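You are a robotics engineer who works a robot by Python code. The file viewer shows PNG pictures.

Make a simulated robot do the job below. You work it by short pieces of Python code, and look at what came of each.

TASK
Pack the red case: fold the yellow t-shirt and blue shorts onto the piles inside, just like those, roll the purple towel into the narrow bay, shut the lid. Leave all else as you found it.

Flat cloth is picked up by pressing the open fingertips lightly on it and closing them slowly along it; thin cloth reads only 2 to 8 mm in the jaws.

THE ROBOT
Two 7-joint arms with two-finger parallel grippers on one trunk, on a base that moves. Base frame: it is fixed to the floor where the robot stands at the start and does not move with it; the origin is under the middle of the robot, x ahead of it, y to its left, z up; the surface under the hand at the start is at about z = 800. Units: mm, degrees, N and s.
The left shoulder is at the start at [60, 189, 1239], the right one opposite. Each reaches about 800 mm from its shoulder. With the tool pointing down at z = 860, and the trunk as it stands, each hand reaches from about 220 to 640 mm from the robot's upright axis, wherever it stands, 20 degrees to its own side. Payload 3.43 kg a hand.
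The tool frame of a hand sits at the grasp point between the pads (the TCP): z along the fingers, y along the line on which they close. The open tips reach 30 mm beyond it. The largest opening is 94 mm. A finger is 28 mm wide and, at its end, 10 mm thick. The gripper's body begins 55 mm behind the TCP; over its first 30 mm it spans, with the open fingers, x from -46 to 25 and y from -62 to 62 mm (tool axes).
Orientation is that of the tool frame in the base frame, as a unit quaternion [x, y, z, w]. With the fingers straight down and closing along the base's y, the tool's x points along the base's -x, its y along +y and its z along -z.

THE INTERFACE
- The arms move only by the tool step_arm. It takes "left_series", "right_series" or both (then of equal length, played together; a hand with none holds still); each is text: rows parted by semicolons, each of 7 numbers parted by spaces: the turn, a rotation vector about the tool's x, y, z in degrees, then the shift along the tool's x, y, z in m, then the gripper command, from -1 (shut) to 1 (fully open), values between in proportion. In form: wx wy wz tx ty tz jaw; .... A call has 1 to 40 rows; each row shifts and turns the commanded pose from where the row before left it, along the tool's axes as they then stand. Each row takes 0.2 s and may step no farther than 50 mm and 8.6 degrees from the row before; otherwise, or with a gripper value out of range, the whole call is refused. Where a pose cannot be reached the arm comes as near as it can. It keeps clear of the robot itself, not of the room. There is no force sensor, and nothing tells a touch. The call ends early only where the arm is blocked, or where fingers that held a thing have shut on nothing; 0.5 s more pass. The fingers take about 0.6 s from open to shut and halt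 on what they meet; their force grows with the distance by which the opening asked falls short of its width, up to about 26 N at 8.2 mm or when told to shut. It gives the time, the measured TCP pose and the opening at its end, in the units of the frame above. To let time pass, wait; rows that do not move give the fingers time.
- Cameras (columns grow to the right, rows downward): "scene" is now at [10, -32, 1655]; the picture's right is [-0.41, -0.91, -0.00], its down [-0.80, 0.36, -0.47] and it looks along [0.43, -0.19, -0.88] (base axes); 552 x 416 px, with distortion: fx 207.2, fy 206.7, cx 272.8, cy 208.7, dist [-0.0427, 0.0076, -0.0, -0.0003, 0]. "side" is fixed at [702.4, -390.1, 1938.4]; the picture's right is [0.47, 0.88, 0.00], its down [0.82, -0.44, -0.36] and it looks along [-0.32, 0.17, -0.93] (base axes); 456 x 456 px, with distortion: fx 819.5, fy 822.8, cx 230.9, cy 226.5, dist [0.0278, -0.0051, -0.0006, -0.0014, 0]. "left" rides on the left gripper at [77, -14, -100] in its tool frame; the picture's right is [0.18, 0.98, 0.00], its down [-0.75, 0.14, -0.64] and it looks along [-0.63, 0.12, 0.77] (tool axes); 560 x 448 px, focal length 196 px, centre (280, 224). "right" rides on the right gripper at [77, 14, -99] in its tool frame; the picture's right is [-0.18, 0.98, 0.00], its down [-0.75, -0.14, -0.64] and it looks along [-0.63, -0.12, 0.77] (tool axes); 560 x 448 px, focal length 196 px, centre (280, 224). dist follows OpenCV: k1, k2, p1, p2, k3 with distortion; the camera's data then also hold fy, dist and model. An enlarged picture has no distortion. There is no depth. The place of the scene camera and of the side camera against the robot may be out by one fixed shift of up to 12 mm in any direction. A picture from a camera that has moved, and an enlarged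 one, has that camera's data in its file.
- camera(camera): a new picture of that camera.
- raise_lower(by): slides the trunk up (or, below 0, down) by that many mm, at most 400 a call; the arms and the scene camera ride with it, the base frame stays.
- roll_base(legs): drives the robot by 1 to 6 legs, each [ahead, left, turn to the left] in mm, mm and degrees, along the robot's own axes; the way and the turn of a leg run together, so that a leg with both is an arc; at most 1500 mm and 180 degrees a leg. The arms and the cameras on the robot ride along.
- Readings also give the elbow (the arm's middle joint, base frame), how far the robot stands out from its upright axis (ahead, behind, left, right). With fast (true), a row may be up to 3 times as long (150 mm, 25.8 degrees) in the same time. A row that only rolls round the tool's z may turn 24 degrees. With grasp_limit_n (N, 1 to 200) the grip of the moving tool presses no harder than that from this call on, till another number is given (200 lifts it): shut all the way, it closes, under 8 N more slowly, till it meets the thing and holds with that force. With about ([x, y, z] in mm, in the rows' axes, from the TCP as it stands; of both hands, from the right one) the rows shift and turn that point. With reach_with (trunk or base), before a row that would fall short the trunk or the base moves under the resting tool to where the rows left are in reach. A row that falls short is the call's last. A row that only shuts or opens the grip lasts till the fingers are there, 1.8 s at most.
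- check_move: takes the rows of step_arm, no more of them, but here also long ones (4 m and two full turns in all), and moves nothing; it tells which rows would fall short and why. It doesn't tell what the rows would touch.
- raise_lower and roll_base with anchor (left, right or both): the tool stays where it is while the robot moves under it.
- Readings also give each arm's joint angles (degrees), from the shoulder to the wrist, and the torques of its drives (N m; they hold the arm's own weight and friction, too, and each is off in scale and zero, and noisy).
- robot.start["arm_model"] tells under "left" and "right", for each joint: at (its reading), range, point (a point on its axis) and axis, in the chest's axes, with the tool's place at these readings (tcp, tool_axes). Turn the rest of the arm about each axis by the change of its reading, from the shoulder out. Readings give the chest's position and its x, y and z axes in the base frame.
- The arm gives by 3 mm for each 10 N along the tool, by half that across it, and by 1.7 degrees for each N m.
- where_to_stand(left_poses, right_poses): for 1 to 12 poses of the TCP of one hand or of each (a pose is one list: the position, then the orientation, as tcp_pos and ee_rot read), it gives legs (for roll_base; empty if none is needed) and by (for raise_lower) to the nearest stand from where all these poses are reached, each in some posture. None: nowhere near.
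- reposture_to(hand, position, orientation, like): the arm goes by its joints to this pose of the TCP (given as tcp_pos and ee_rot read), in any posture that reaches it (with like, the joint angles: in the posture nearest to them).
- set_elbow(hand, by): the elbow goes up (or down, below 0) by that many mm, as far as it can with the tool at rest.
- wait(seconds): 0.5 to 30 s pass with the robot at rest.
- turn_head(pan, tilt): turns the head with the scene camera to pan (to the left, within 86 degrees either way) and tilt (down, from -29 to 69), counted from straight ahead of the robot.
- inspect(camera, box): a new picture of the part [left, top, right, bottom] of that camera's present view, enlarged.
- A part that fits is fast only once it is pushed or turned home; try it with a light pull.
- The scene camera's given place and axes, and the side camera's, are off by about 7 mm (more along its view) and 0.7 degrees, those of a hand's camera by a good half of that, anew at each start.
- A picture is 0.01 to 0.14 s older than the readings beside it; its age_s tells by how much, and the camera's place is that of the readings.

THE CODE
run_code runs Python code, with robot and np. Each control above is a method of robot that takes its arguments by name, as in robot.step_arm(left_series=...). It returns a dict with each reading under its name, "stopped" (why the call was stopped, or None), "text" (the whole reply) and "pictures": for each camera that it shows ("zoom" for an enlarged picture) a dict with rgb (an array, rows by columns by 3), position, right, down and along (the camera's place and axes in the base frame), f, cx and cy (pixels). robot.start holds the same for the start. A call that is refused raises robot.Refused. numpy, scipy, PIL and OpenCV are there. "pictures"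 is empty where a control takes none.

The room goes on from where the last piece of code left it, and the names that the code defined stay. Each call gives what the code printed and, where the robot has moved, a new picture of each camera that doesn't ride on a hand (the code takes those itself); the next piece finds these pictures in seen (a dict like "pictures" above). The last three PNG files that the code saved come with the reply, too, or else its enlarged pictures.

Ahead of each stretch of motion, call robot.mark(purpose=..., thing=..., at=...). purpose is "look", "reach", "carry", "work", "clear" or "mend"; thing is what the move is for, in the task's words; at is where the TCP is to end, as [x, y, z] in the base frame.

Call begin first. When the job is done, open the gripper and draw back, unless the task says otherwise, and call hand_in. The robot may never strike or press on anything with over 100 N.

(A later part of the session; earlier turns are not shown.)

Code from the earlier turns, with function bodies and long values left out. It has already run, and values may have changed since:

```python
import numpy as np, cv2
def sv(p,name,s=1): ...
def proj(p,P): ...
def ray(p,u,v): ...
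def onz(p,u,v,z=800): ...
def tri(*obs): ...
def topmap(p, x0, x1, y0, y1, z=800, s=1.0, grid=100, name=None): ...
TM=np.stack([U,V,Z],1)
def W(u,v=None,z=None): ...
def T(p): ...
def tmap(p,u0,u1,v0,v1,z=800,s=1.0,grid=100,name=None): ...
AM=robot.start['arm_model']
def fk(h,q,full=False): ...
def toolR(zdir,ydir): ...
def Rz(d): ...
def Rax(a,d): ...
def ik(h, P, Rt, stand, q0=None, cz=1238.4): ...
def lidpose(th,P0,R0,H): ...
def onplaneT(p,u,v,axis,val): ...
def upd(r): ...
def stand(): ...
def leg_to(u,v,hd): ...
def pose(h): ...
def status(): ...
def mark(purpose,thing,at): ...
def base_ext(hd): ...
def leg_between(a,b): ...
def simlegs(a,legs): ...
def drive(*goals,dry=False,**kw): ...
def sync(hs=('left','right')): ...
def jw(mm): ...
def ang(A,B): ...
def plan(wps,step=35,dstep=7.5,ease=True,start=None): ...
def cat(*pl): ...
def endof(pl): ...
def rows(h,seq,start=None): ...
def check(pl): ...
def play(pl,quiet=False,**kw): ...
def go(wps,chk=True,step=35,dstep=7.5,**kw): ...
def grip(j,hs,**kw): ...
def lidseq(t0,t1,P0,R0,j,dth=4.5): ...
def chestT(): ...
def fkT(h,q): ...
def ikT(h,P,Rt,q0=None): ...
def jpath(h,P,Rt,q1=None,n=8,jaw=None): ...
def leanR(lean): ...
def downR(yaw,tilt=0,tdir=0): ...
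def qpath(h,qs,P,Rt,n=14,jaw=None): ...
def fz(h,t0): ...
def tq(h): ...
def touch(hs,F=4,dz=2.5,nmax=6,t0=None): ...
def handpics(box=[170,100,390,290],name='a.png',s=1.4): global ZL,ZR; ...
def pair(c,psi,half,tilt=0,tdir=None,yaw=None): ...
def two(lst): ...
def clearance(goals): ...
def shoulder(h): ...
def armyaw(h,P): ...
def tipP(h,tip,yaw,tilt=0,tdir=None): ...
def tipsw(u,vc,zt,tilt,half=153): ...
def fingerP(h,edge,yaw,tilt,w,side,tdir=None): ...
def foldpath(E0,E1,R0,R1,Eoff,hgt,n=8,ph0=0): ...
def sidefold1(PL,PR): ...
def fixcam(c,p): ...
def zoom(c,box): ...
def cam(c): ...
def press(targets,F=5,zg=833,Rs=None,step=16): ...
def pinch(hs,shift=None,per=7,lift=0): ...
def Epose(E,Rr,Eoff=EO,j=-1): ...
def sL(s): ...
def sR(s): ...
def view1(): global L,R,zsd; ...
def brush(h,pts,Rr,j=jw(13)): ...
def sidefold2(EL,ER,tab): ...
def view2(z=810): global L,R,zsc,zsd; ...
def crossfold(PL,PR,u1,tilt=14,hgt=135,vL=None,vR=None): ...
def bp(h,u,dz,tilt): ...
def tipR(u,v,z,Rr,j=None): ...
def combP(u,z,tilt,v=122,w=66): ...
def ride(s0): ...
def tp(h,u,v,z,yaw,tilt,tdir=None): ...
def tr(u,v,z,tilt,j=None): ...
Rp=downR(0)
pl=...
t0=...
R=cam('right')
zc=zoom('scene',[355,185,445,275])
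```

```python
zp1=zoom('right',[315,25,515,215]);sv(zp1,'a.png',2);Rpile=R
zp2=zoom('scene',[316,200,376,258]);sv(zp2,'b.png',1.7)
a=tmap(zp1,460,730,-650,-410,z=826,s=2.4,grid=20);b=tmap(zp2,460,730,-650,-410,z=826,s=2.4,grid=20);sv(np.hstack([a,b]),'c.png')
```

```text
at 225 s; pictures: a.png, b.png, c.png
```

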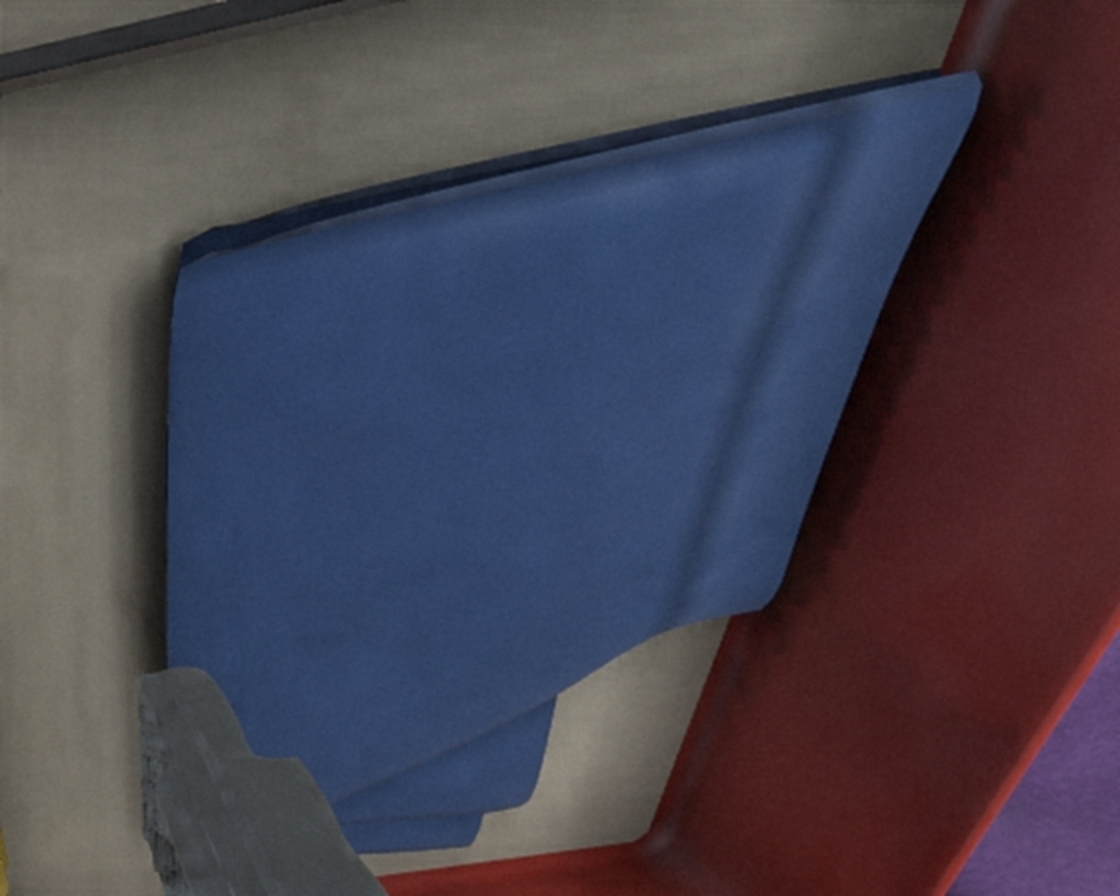

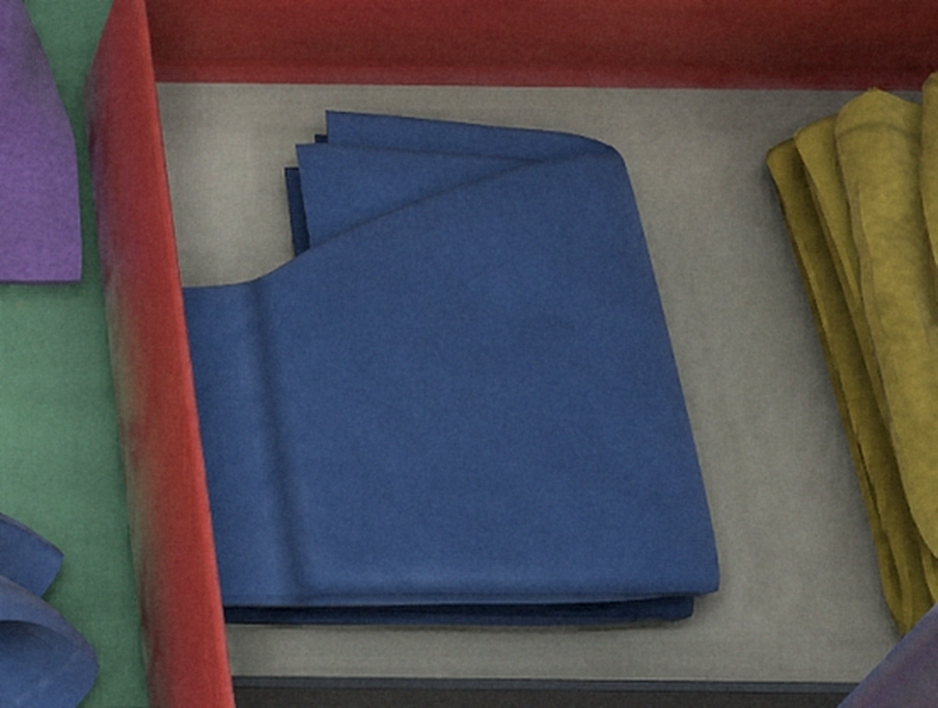

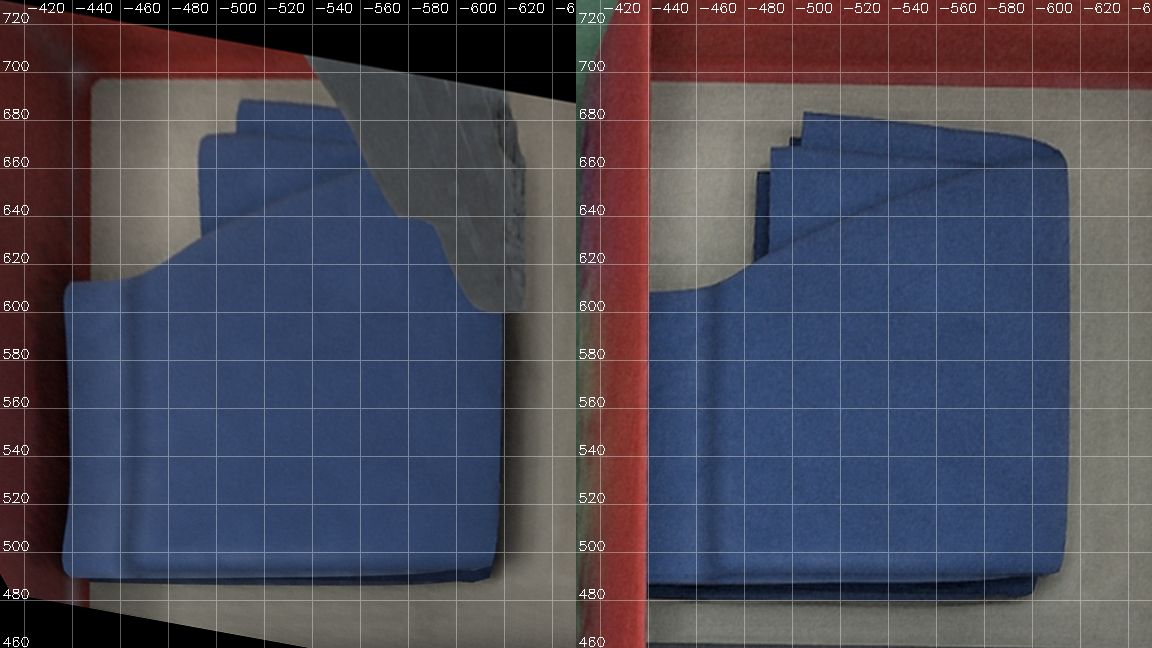

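```python
zs=zoom('side',[0,230,180,410]);sv(zs,'a.png',2.2)
zc=zoom('scene',[250,222,322,276]);sv(zc,'b.png',1.8)
zt=zoom('scene',[254,178,322,232]);sv(zt,'c.png',1.8)
```

```text
at 225 s; pictures: a.png, b.png, c.png
```

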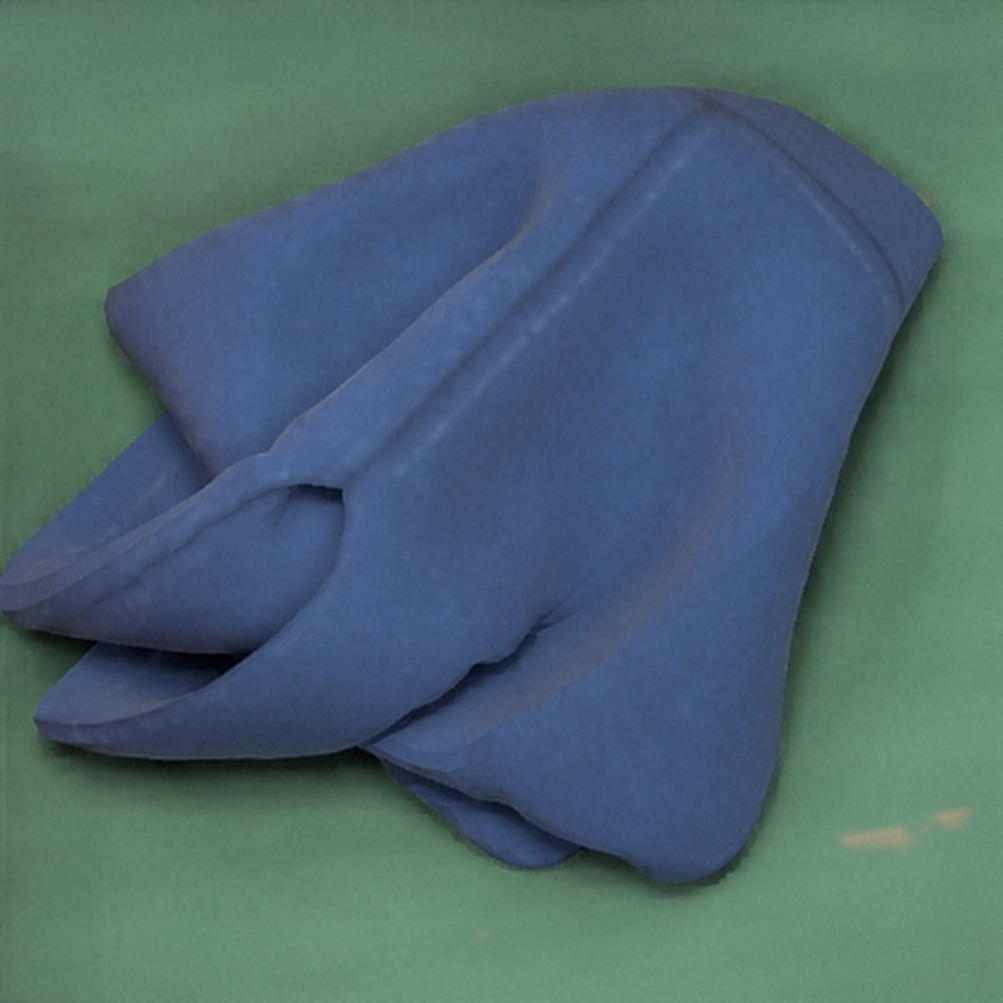

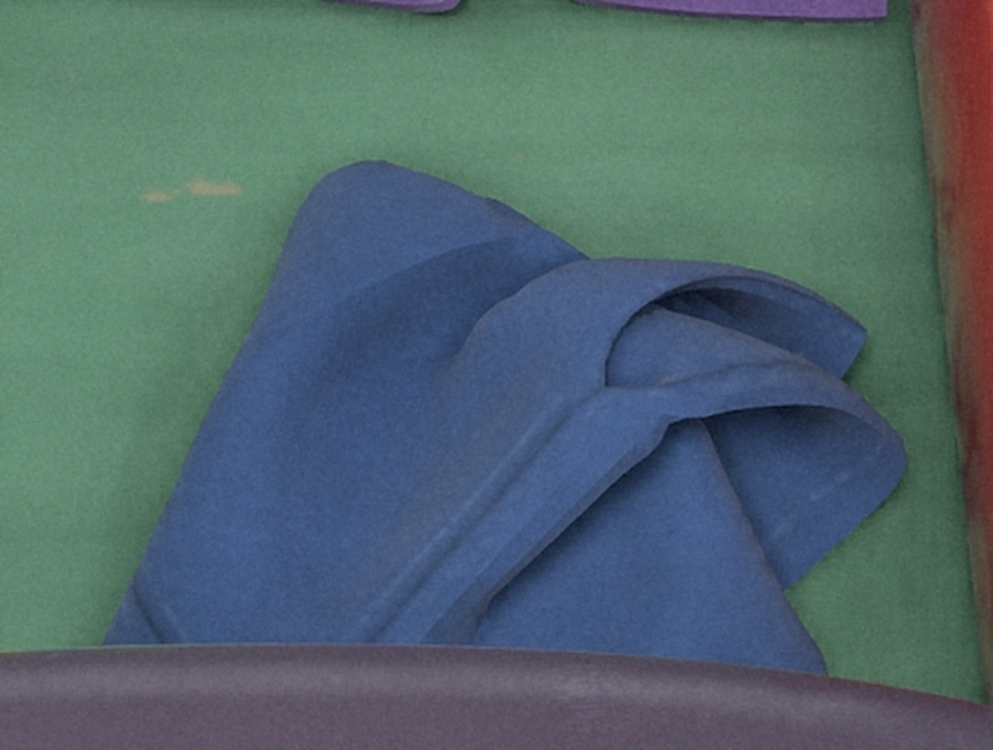

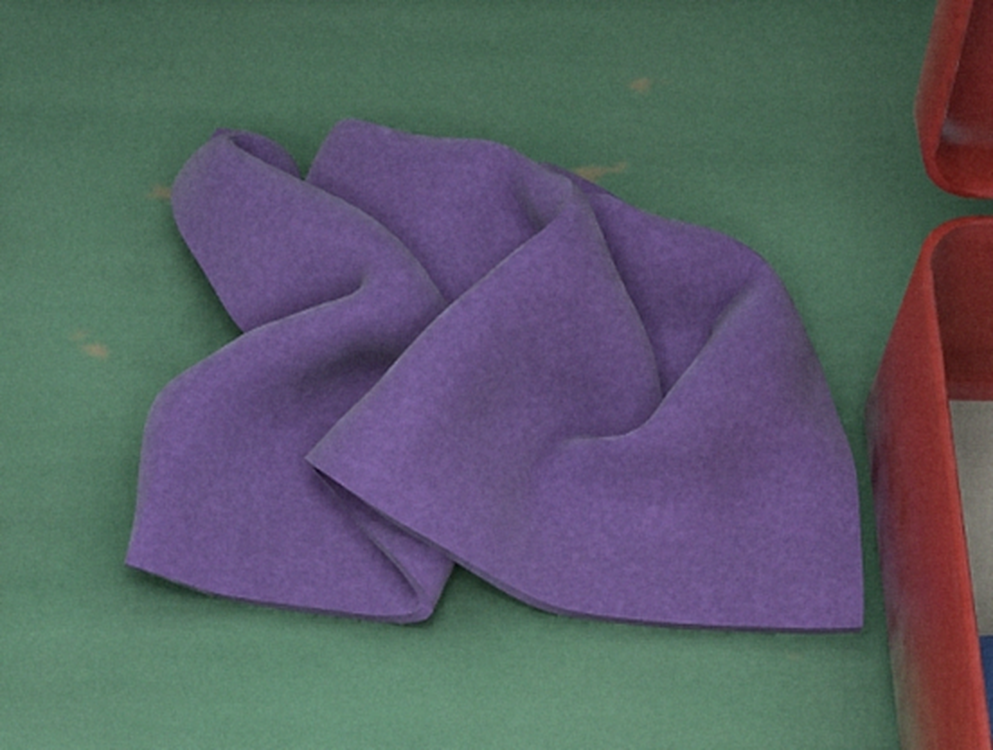

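```python
import inspect as _i
status()
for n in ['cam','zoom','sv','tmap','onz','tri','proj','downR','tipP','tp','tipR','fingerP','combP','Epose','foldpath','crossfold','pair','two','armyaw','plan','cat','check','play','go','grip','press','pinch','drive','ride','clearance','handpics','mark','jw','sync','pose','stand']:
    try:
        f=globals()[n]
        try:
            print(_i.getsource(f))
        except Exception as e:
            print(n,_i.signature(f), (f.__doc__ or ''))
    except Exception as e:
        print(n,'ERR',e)
```

```text
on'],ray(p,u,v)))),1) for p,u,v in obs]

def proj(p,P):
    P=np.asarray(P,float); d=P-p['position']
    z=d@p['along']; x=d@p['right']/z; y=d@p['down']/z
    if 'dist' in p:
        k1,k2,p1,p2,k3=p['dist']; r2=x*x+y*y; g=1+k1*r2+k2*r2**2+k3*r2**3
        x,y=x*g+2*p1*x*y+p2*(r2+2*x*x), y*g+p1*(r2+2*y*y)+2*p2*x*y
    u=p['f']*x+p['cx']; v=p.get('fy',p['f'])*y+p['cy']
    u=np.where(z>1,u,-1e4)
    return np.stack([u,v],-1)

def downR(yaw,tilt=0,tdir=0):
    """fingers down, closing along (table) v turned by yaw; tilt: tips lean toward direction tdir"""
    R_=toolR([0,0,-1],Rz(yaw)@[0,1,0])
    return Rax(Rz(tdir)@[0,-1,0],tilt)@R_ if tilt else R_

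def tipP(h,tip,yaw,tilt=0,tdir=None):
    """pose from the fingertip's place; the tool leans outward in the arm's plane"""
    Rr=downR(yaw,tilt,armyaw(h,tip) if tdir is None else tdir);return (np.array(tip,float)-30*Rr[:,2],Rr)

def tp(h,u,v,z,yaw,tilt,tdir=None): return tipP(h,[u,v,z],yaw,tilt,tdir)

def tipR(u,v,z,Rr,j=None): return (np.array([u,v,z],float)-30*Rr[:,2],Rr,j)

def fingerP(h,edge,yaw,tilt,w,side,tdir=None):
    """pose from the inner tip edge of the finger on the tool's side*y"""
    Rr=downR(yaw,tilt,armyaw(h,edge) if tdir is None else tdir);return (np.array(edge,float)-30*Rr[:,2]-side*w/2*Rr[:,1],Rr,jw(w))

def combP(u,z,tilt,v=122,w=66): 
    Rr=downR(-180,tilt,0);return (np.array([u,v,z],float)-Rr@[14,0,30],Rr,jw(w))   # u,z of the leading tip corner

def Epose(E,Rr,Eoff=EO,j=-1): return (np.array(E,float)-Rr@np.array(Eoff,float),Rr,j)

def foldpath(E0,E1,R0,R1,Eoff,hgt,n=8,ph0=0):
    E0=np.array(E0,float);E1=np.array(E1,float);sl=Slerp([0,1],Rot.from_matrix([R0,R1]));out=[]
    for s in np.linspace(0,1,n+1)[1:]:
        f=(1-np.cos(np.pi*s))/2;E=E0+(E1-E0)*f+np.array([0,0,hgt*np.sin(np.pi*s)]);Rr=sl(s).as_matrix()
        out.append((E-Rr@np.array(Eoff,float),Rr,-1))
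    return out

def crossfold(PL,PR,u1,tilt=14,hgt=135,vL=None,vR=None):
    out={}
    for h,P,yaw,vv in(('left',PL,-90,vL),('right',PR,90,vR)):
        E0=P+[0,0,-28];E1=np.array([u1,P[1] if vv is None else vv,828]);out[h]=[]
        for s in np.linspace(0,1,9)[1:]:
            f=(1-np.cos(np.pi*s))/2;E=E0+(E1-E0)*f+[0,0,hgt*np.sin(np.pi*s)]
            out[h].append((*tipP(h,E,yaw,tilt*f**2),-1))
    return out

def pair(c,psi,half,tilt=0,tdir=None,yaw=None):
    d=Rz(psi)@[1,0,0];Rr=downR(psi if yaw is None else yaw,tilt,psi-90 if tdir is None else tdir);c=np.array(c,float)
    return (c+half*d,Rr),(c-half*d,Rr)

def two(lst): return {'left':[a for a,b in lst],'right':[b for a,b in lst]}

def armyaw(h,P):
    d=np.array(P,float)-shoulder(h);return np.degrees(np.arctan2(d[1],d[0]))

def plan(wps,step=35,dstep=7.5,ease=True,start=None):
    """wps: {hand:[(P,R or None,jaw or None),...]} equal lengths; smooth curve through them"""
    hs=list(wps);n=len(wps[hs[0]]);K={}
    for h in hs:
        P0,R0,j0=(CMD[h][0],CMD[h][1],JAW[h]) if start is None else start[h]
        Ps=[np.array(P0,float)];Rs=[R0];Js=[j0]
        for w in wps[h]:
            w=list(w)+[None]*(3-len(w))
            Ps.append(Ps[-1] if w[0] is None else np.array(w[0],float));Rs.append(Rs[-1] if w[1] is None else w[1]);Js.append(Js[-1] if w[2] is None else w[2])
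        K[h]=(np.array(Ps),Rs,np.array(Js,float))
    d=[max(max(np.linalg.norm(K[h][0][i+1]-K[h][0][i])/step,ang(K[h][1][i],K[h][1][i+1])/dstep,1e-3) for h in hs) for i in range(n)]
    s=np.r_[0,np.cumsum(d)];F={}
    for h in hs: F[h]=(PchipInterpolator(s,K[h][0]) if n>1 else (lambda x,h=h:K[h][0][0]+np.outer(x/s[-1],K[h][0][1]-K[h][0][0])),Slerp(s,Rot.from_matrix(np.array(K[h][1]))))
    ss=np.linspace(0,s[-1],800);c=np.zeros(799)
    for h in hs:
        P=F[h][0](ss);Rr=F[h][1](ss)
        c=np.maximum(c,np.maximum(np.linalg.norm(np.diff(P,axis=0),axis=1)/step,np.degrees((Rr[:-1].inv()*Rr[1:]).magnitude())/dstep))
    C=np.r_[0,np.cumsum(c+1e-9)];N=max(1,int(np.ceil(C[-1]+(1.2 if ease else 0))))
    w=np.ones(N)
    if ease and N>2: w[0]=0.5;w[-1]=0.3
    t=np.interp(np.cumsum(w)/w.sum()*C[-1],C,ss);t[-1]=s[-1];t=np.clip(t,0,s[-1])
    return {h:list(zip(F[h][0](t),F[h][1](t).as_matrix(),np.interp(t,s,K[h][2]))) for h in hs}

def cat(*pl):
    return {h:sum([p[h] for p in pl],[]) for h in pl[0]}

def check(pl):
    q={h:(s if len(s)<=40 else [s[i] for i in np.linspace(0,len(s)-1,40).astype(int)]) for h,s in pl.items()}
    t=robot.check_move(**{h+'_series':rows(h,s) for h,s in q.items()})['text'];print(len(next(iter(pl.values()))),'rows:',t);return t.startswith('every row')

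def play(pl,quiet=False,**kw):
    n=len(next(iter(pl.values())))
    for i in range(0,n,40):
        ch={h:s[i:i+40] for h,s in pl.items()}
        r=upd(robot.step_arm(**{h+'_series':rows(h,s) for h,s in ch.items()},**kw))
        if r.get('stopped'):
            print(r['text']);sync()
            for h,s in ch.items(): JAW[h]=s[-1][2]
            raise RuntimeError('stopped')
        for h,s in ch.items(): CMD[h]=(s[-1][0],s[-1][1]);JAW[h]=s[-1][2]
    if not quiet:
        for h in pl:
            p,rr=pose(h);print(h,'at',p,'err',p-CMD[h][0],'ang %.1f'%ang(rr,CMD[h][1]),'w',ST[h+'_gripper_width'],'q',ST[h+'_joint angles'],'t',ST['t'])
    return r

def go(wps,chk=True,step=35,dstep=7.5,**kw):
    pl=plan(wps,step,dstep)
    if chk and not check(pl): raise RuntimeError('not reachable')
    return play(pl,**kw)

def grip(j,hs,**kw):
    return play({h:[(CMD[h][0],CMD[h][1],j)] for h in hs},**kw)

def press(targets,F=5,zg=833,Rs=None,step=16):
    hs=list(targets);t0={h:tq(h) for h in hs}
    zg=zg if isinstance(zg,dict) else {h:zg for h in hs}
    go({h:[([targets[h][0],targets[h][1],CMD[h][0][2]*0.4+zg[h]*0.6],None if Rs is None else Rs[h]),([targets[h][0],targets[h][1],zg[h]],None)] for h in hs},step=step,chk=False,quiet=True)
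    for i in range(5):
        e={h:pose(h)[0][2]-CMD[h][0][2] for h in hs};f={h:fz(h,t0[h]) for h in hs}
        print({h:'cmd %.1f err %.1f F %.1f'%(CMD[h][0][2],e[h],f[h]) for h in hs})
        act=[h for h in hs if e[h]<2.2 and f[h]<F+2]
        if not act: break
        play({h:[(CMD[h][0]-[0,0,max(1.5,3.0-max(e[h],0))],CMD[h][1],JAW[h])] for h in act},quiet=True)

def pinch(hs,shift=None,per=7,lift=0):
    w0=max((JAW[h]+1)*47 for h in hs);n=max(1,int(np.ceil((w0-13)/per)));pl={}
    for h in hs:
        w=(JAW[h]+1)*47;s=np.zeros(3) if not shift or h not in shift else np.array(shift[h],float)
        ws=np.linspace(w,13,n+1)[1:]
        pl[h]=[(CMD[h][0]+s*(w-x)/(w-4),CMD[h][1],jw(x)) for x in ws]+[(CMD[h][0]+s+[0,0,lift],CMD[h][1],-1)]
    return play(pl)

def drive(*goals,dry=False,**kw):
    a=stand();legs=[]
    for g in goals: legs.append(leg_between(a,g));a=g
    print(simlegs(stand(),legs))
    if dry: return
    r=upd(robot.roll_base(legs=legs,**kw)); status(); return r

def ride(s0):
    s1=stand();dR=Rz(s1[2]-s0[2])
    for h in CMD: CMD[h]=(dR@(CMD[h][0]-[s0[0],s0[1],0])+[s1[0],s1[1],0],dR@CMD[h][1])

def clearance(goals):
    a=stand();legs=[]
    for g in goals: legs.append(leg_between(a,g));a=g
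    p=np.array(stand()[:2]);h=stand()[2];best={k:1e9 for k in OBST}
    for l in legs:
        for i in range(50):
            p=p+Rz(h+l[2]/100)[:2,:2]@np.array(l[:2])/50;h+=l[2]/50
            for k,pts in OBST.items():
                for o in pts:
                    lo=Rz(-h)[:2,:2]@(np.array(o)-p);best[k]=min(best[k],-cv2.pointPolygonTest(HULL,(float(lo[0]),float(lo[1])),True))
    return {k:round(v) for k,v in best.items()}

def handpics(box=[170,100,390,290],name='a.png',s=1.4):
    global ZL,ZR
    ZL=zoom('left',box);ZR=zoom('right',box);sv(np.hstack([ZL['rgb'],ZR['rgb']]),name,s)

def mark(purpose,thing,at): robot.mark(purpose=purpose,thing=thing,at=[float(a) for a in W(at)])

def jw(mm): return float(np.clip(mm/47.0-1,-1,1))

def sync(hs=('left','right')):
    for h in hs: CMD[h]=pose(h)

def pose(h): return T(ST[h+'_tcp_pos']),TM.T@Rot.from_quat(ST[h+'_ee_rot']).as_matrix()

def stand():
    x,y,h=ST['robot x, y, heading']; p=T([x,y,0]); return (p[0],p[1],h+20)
at 225 s; pictures: none, as the robot has not moved
```

```python
S=cam('scene');D=cam('side')
sv(S,'a.png',2);sv(D,'b.png',2)
```

```text
at 225 s; pictures: a.png, b.png
```

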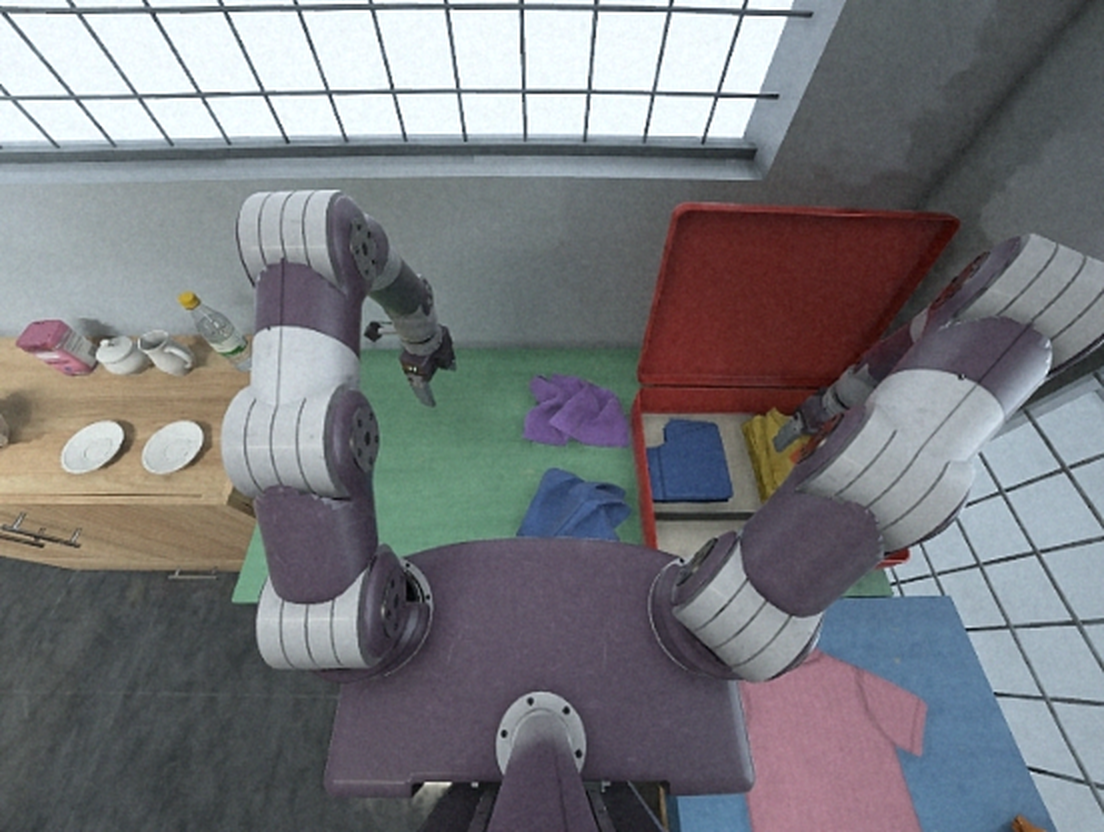

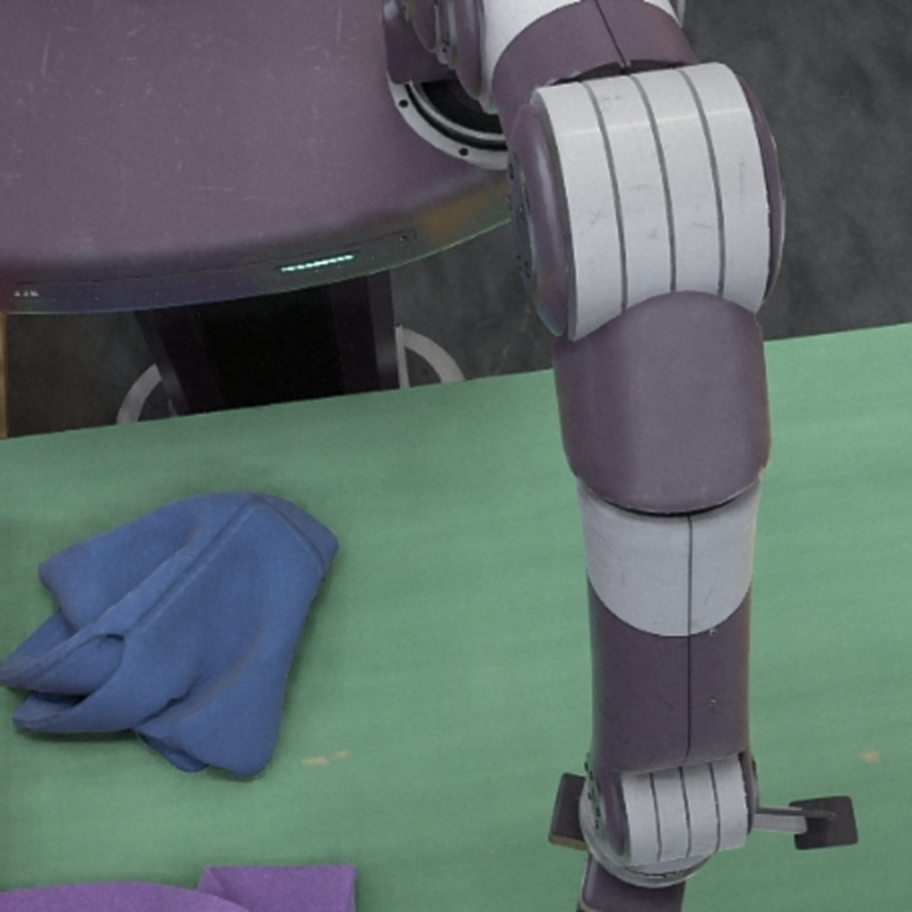

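```python
zs=zoom('side',[0,225,185,410]);print(zs['rgb'].shape)
def enh(im,g=1.0):
    lab=cv2.cvtColor(im,cv2.COLOR_RGB2LAB);cl=cv2.createCLAHE(3.0,(4,4));lab[...,0]=cl.apply(lab[...,0]);return cv2.cvtColor(lab,cv2.COLOR_LAB2RGB)
sv(enh(zs['rgb']),'a.png',2)
L=cam('left');sv(L,'b.png',1.6)
zc=zoom('scene',[245,175,335,275]);sv(enh(zc['rgb']),'c.png',1.8)
```

```text
(456, 456, 3)
at 225 s; pictures: a.png, b.png, c.png
```

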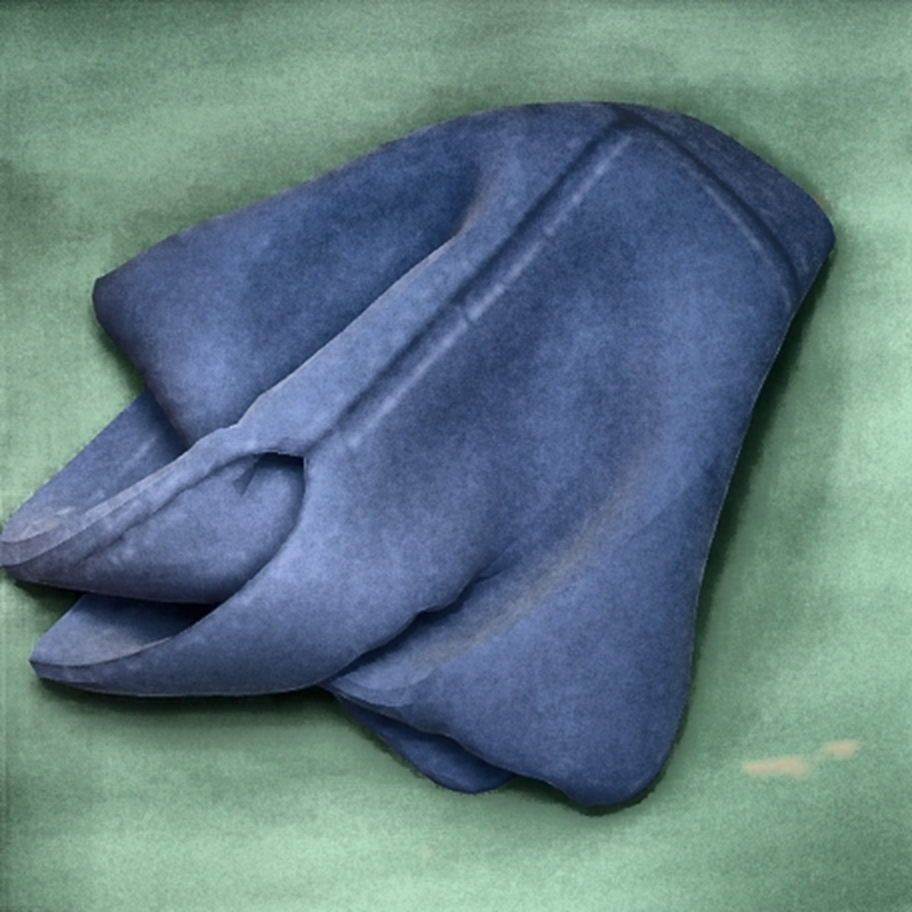

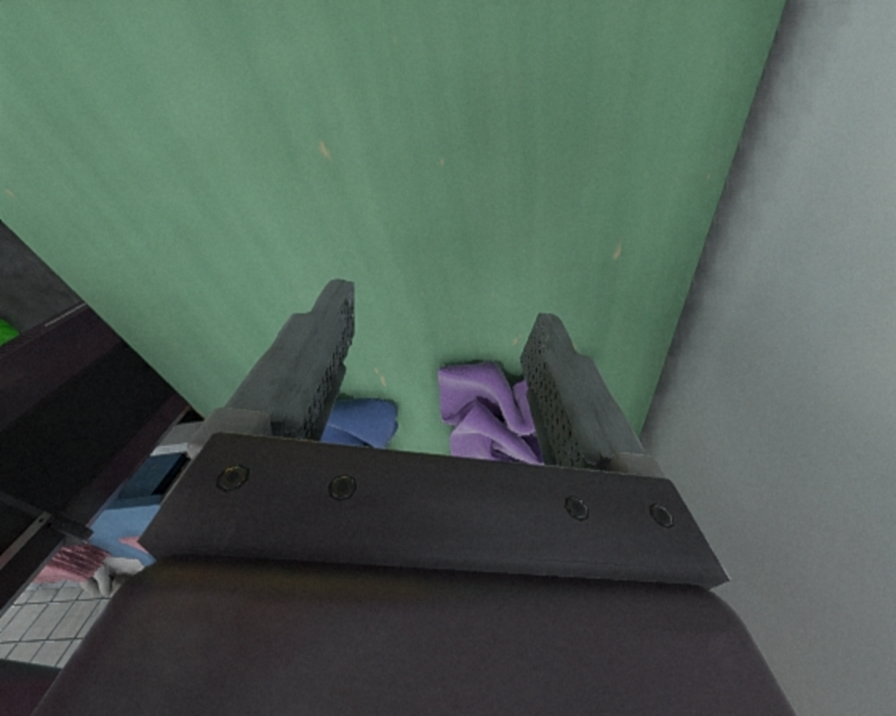

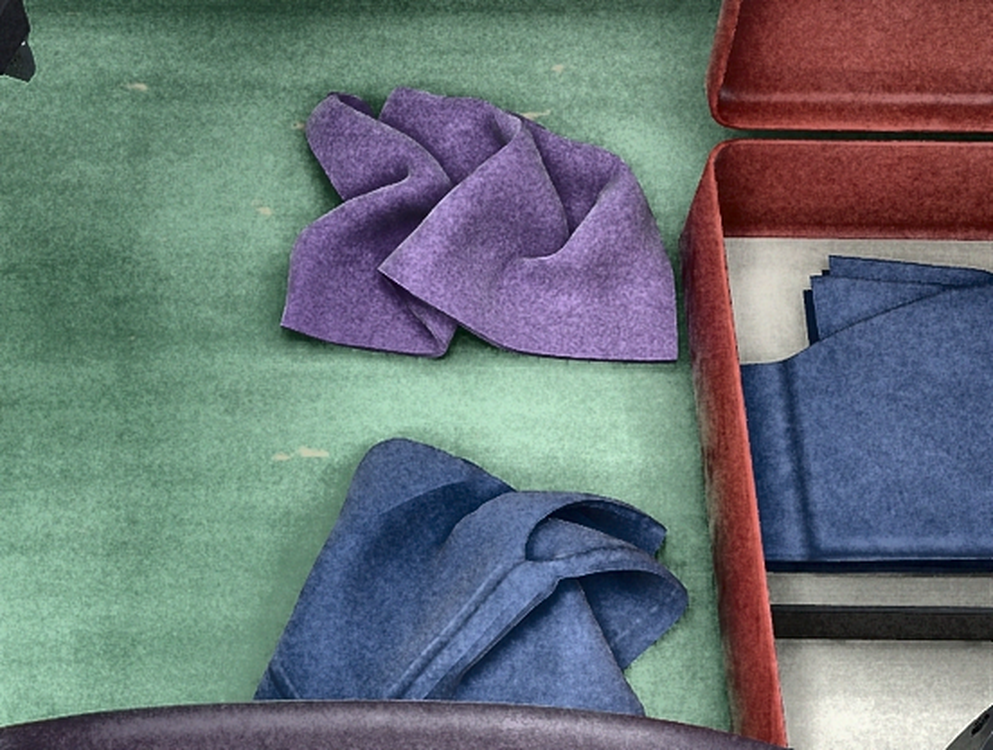

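```python
z1=zoom('side',[0,295,80,375]);z2=zoom('side',[95,235,175,315]);z3=zoom('side',[60,315,140,395])
sv(enh(z1['rgb']),'a.png',2);sv(enh(z2['rgb']),'b.png',2);sv(enh(z3['rgb']),'c.png',2)
```

```text
at 225 s; pictures: a.png, b.png, c.png
```

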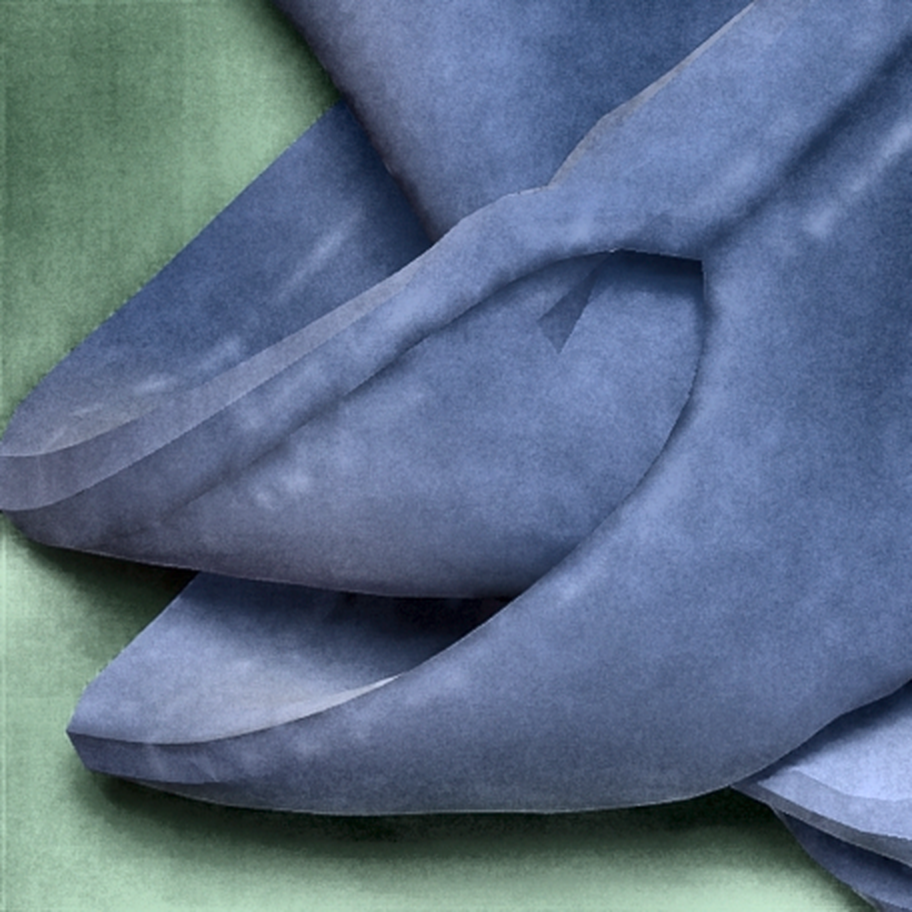

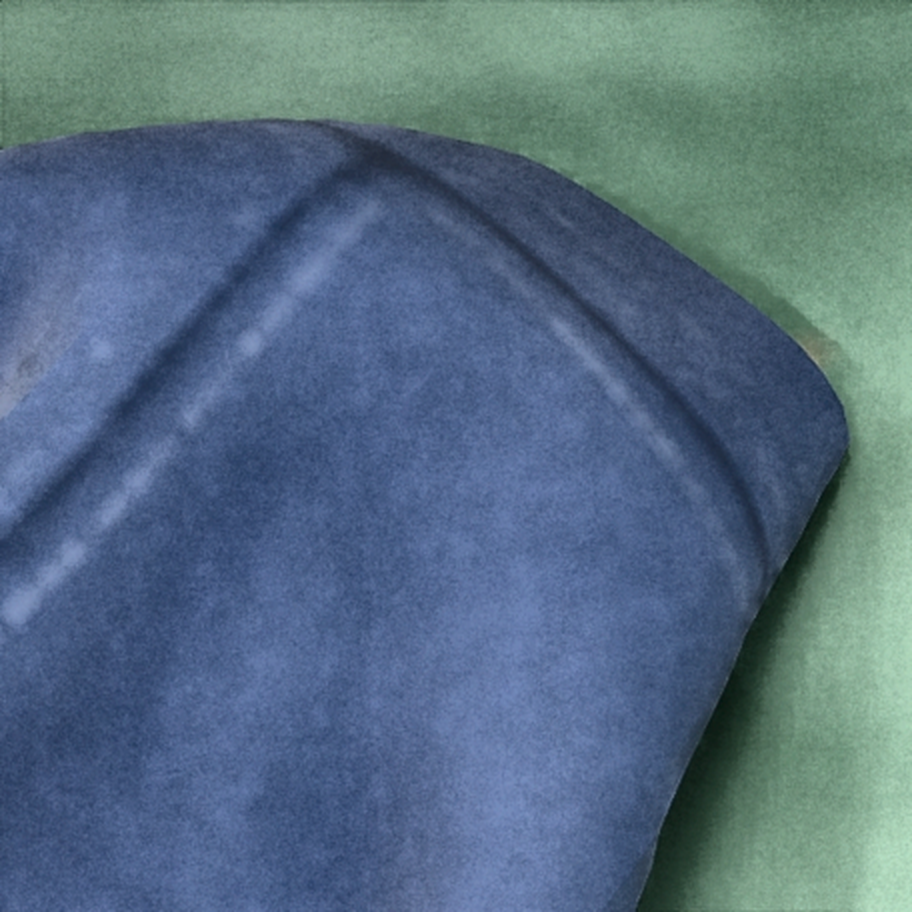

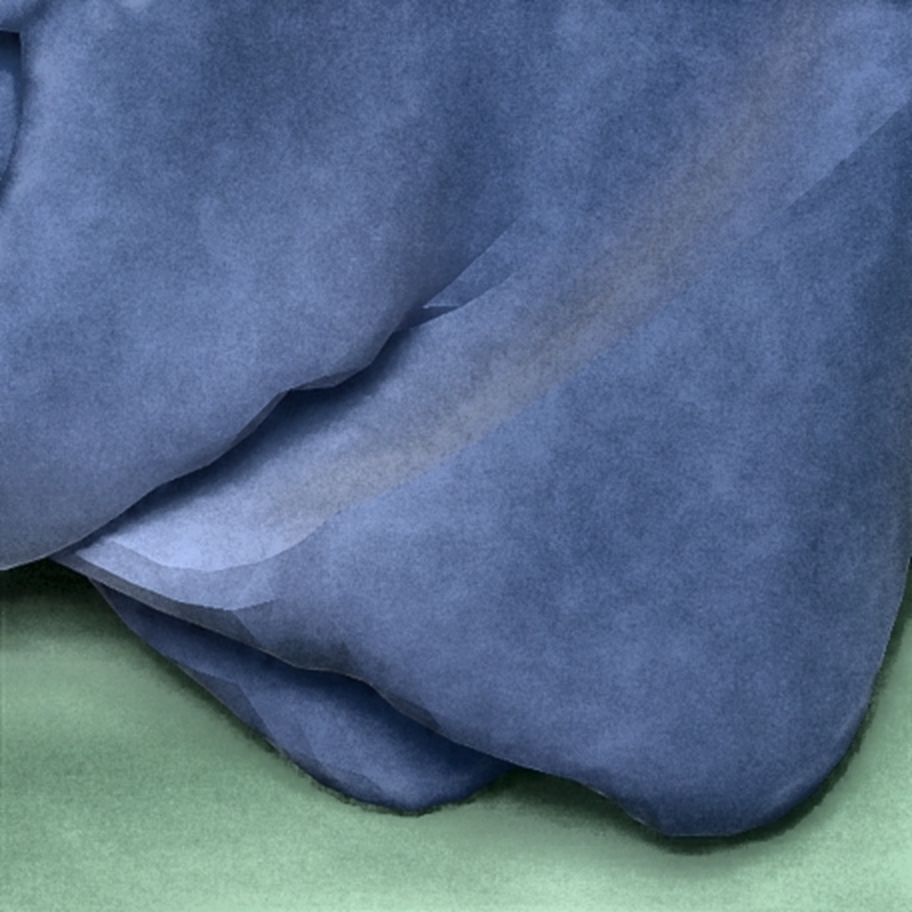

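```python
print(clearance([(20,-200,0)]))
mark('reach','blue shorts',[375,-225,850])
s0=stand();drive((20,-200,0));ride(s0)
S=cam('scene');sv(S,'a.png',2)
c=proj(S,W([450,-290,820]));print(c)
zc=zoom('scene',[c[0]-45,c[1]-36,c[0]+45,c[1]+36]);sv(enh(zc['rgb']),'b.png',1.8)
```

```text
{'left leg': 290, 'blue leg': 39}
('umax 411 vmin -424 vmax 7', array([  20., -200.]), 4.2500725161431774e-17)
t 227.1 stand [  23.7 -199.1    0. ] chest z 1237.2
left [509.9   3.5 999. ] z [-0.0, 0.0, -1.0] y [0.94, -0.35, -0.0] w 79.9 q [2.0, 44.7, 7.8, 96.6, -0.3, 30.9, -112.3]
right [ 375.5 -672.6 1009.4] z [-0.01, -0.0, -1.0] y [-0.01, 1.0, -0.0] w 70.3 q [43.9, 44.4, 1.1, 106.1, -0.5, 28.4, -43.8]
[292.6 222.8]
at 227 s; pictures: scene, side, a.png, b.png
```

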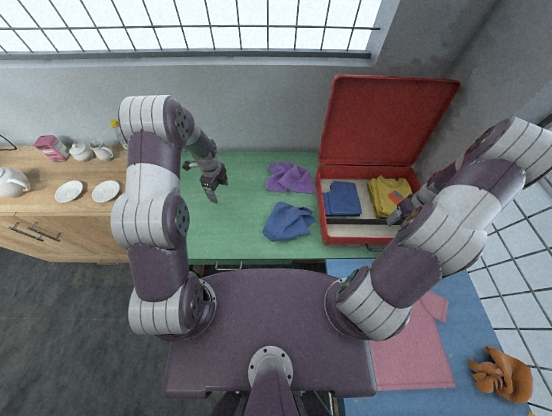

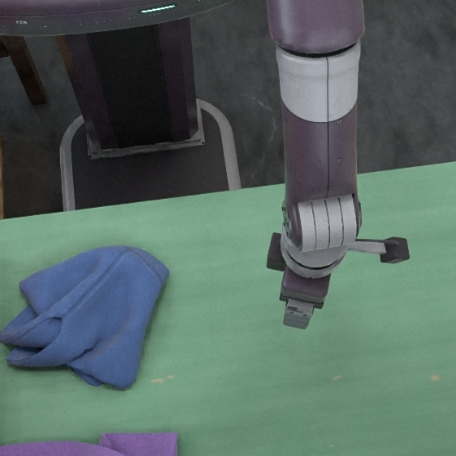

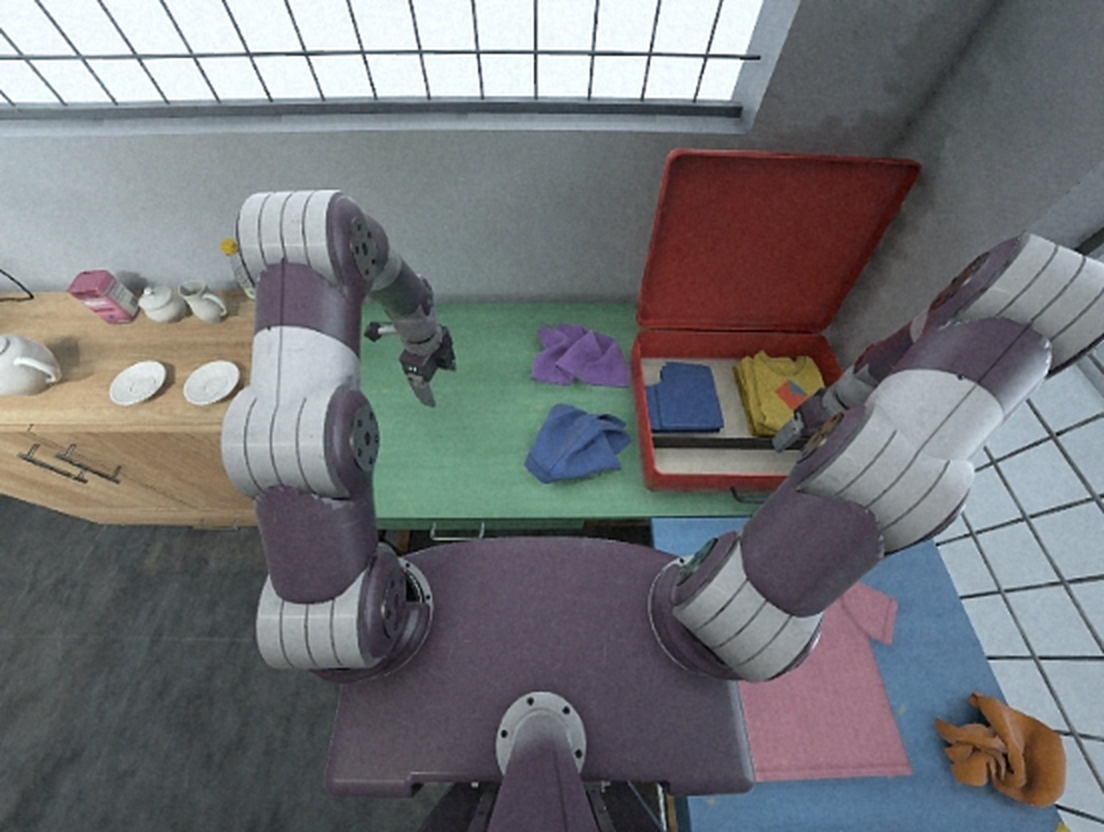

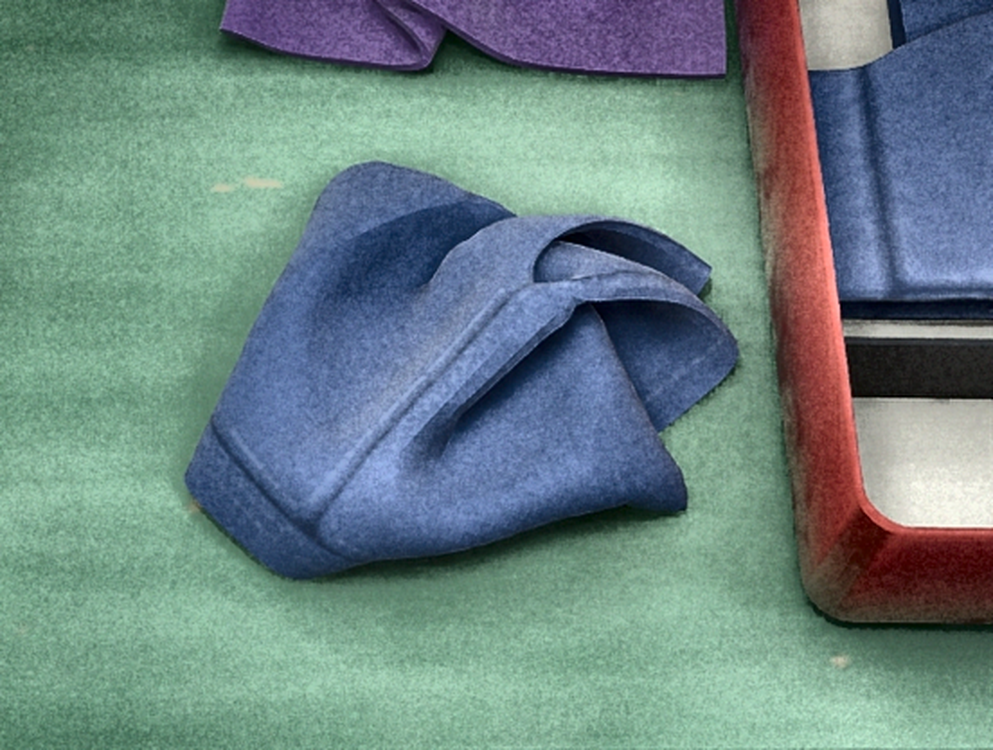

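```python
def shifted(p,dT):
    q=dict(p);q['position']=np.array(p['position'])+TM@np.array(dT,float);return q
a=T(onz(zc,262/1.8,183/1.8,802));b=T(onz(zs,778/2,766/2,802));print(a,b)
true=b-[5,-3,0]
zc2=shifted(zc,true-a);zs2=shifted(zs,true-b)
for n,(x1,y1),(x2,y2) in [('junction',(315,530),(630,120)),('crotch',(533,281),(305,456)),('band end',(213,422),(797,305)),('tipA',(738,352),(0,550)),('tipB',(710,270),(32,662)),('cornerR',(686,505),(95,290)),('ridge start',(450,420),(460,238))]:
    X,e=tri((zc2,x1/1.8,y1/1.8),(zs2,x2/2,y2/2));print(n,T(X),e)
print(AM['right']['range'],AM['left']['range'])
```

```text
[ 562.4 -185.2  802. ] [ 569.8 -197.5  802. ]
junction [ 378.9 -216.8  832. ] [1.2, 1.2]
crotch [ 476.4 -309.5  867.4] [0.5, 0.5]
band end [ 435.8 -174.4  815.5] [0.0, 0.0]
tipA [ 474.2 -407.1  805.7] [0.3, 0.3]
tipB [ 510.3 -396.7  815.9] [0.4, 0.4]
cornerR [ 400.6 -376.9  806.6] [0.1, 0.1]
ridge start [ 416.6 -268.7  856.9] [4.8, 4.8]
[[-129.0, 129.0], [-18.0, 155.0], [-26.0, 95.0], [2.0, 147.0], [-164.0, 164.0], [-115.0, 55.0], [-172.0, 172.0]] [[-129.0, 129.0], [-18.0, 155.0], [-26.0, 95.0], [2.0, 147.0], [-164.0, 164.0], [-115.0, 55.0], [-172.0, 172.0]]
at 227 s; pictures: none, as the robot has not moved
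```

```python
RL=downR(-44,20,-44);RR=downR(136,8,110)
wl=[(np.array([420,-110,990.]),downR(-75,10,-44),jw(66)),tipR(355,-194,885,RL,jw(56))]
wr=[(np.array([440,-480,1015.]),downR(70,4,110),jw(74)),tipR(480,-318,920,RR,jw(76))]
pl=plan({'left':wl,'right':wr},step=40,dstep=8.2)
mark('reach','blue shorts',wl[-1][0])
if check(pl):
    play(pl)
    L=cam('left');R=cam('right');sv(enh(L['rgb']),'a.png',1.7);sv(enh(R['rgb']),'b.png',1.7)
```

```text
18 rows: every row is in reach
left at [ 340.4 -187.1  912. ] err [-7.2 -0.3 -1.2] ang 0.6 w 55.8 q [-31.7, -4.6, 95.3, 75.3, 142.6, 6.5, -154.2] t 231.8
right at [ 475.6 -323.3  947.3] err [-5.9 -1.4 -2.4] ang 0.4 w 76.6 q [-5.6, 50.7, 8.0, 100.1, 18.5, 24.6, -147.8] t 231.8
at 232 s; pictures: scene, side, a.png, b.png
```

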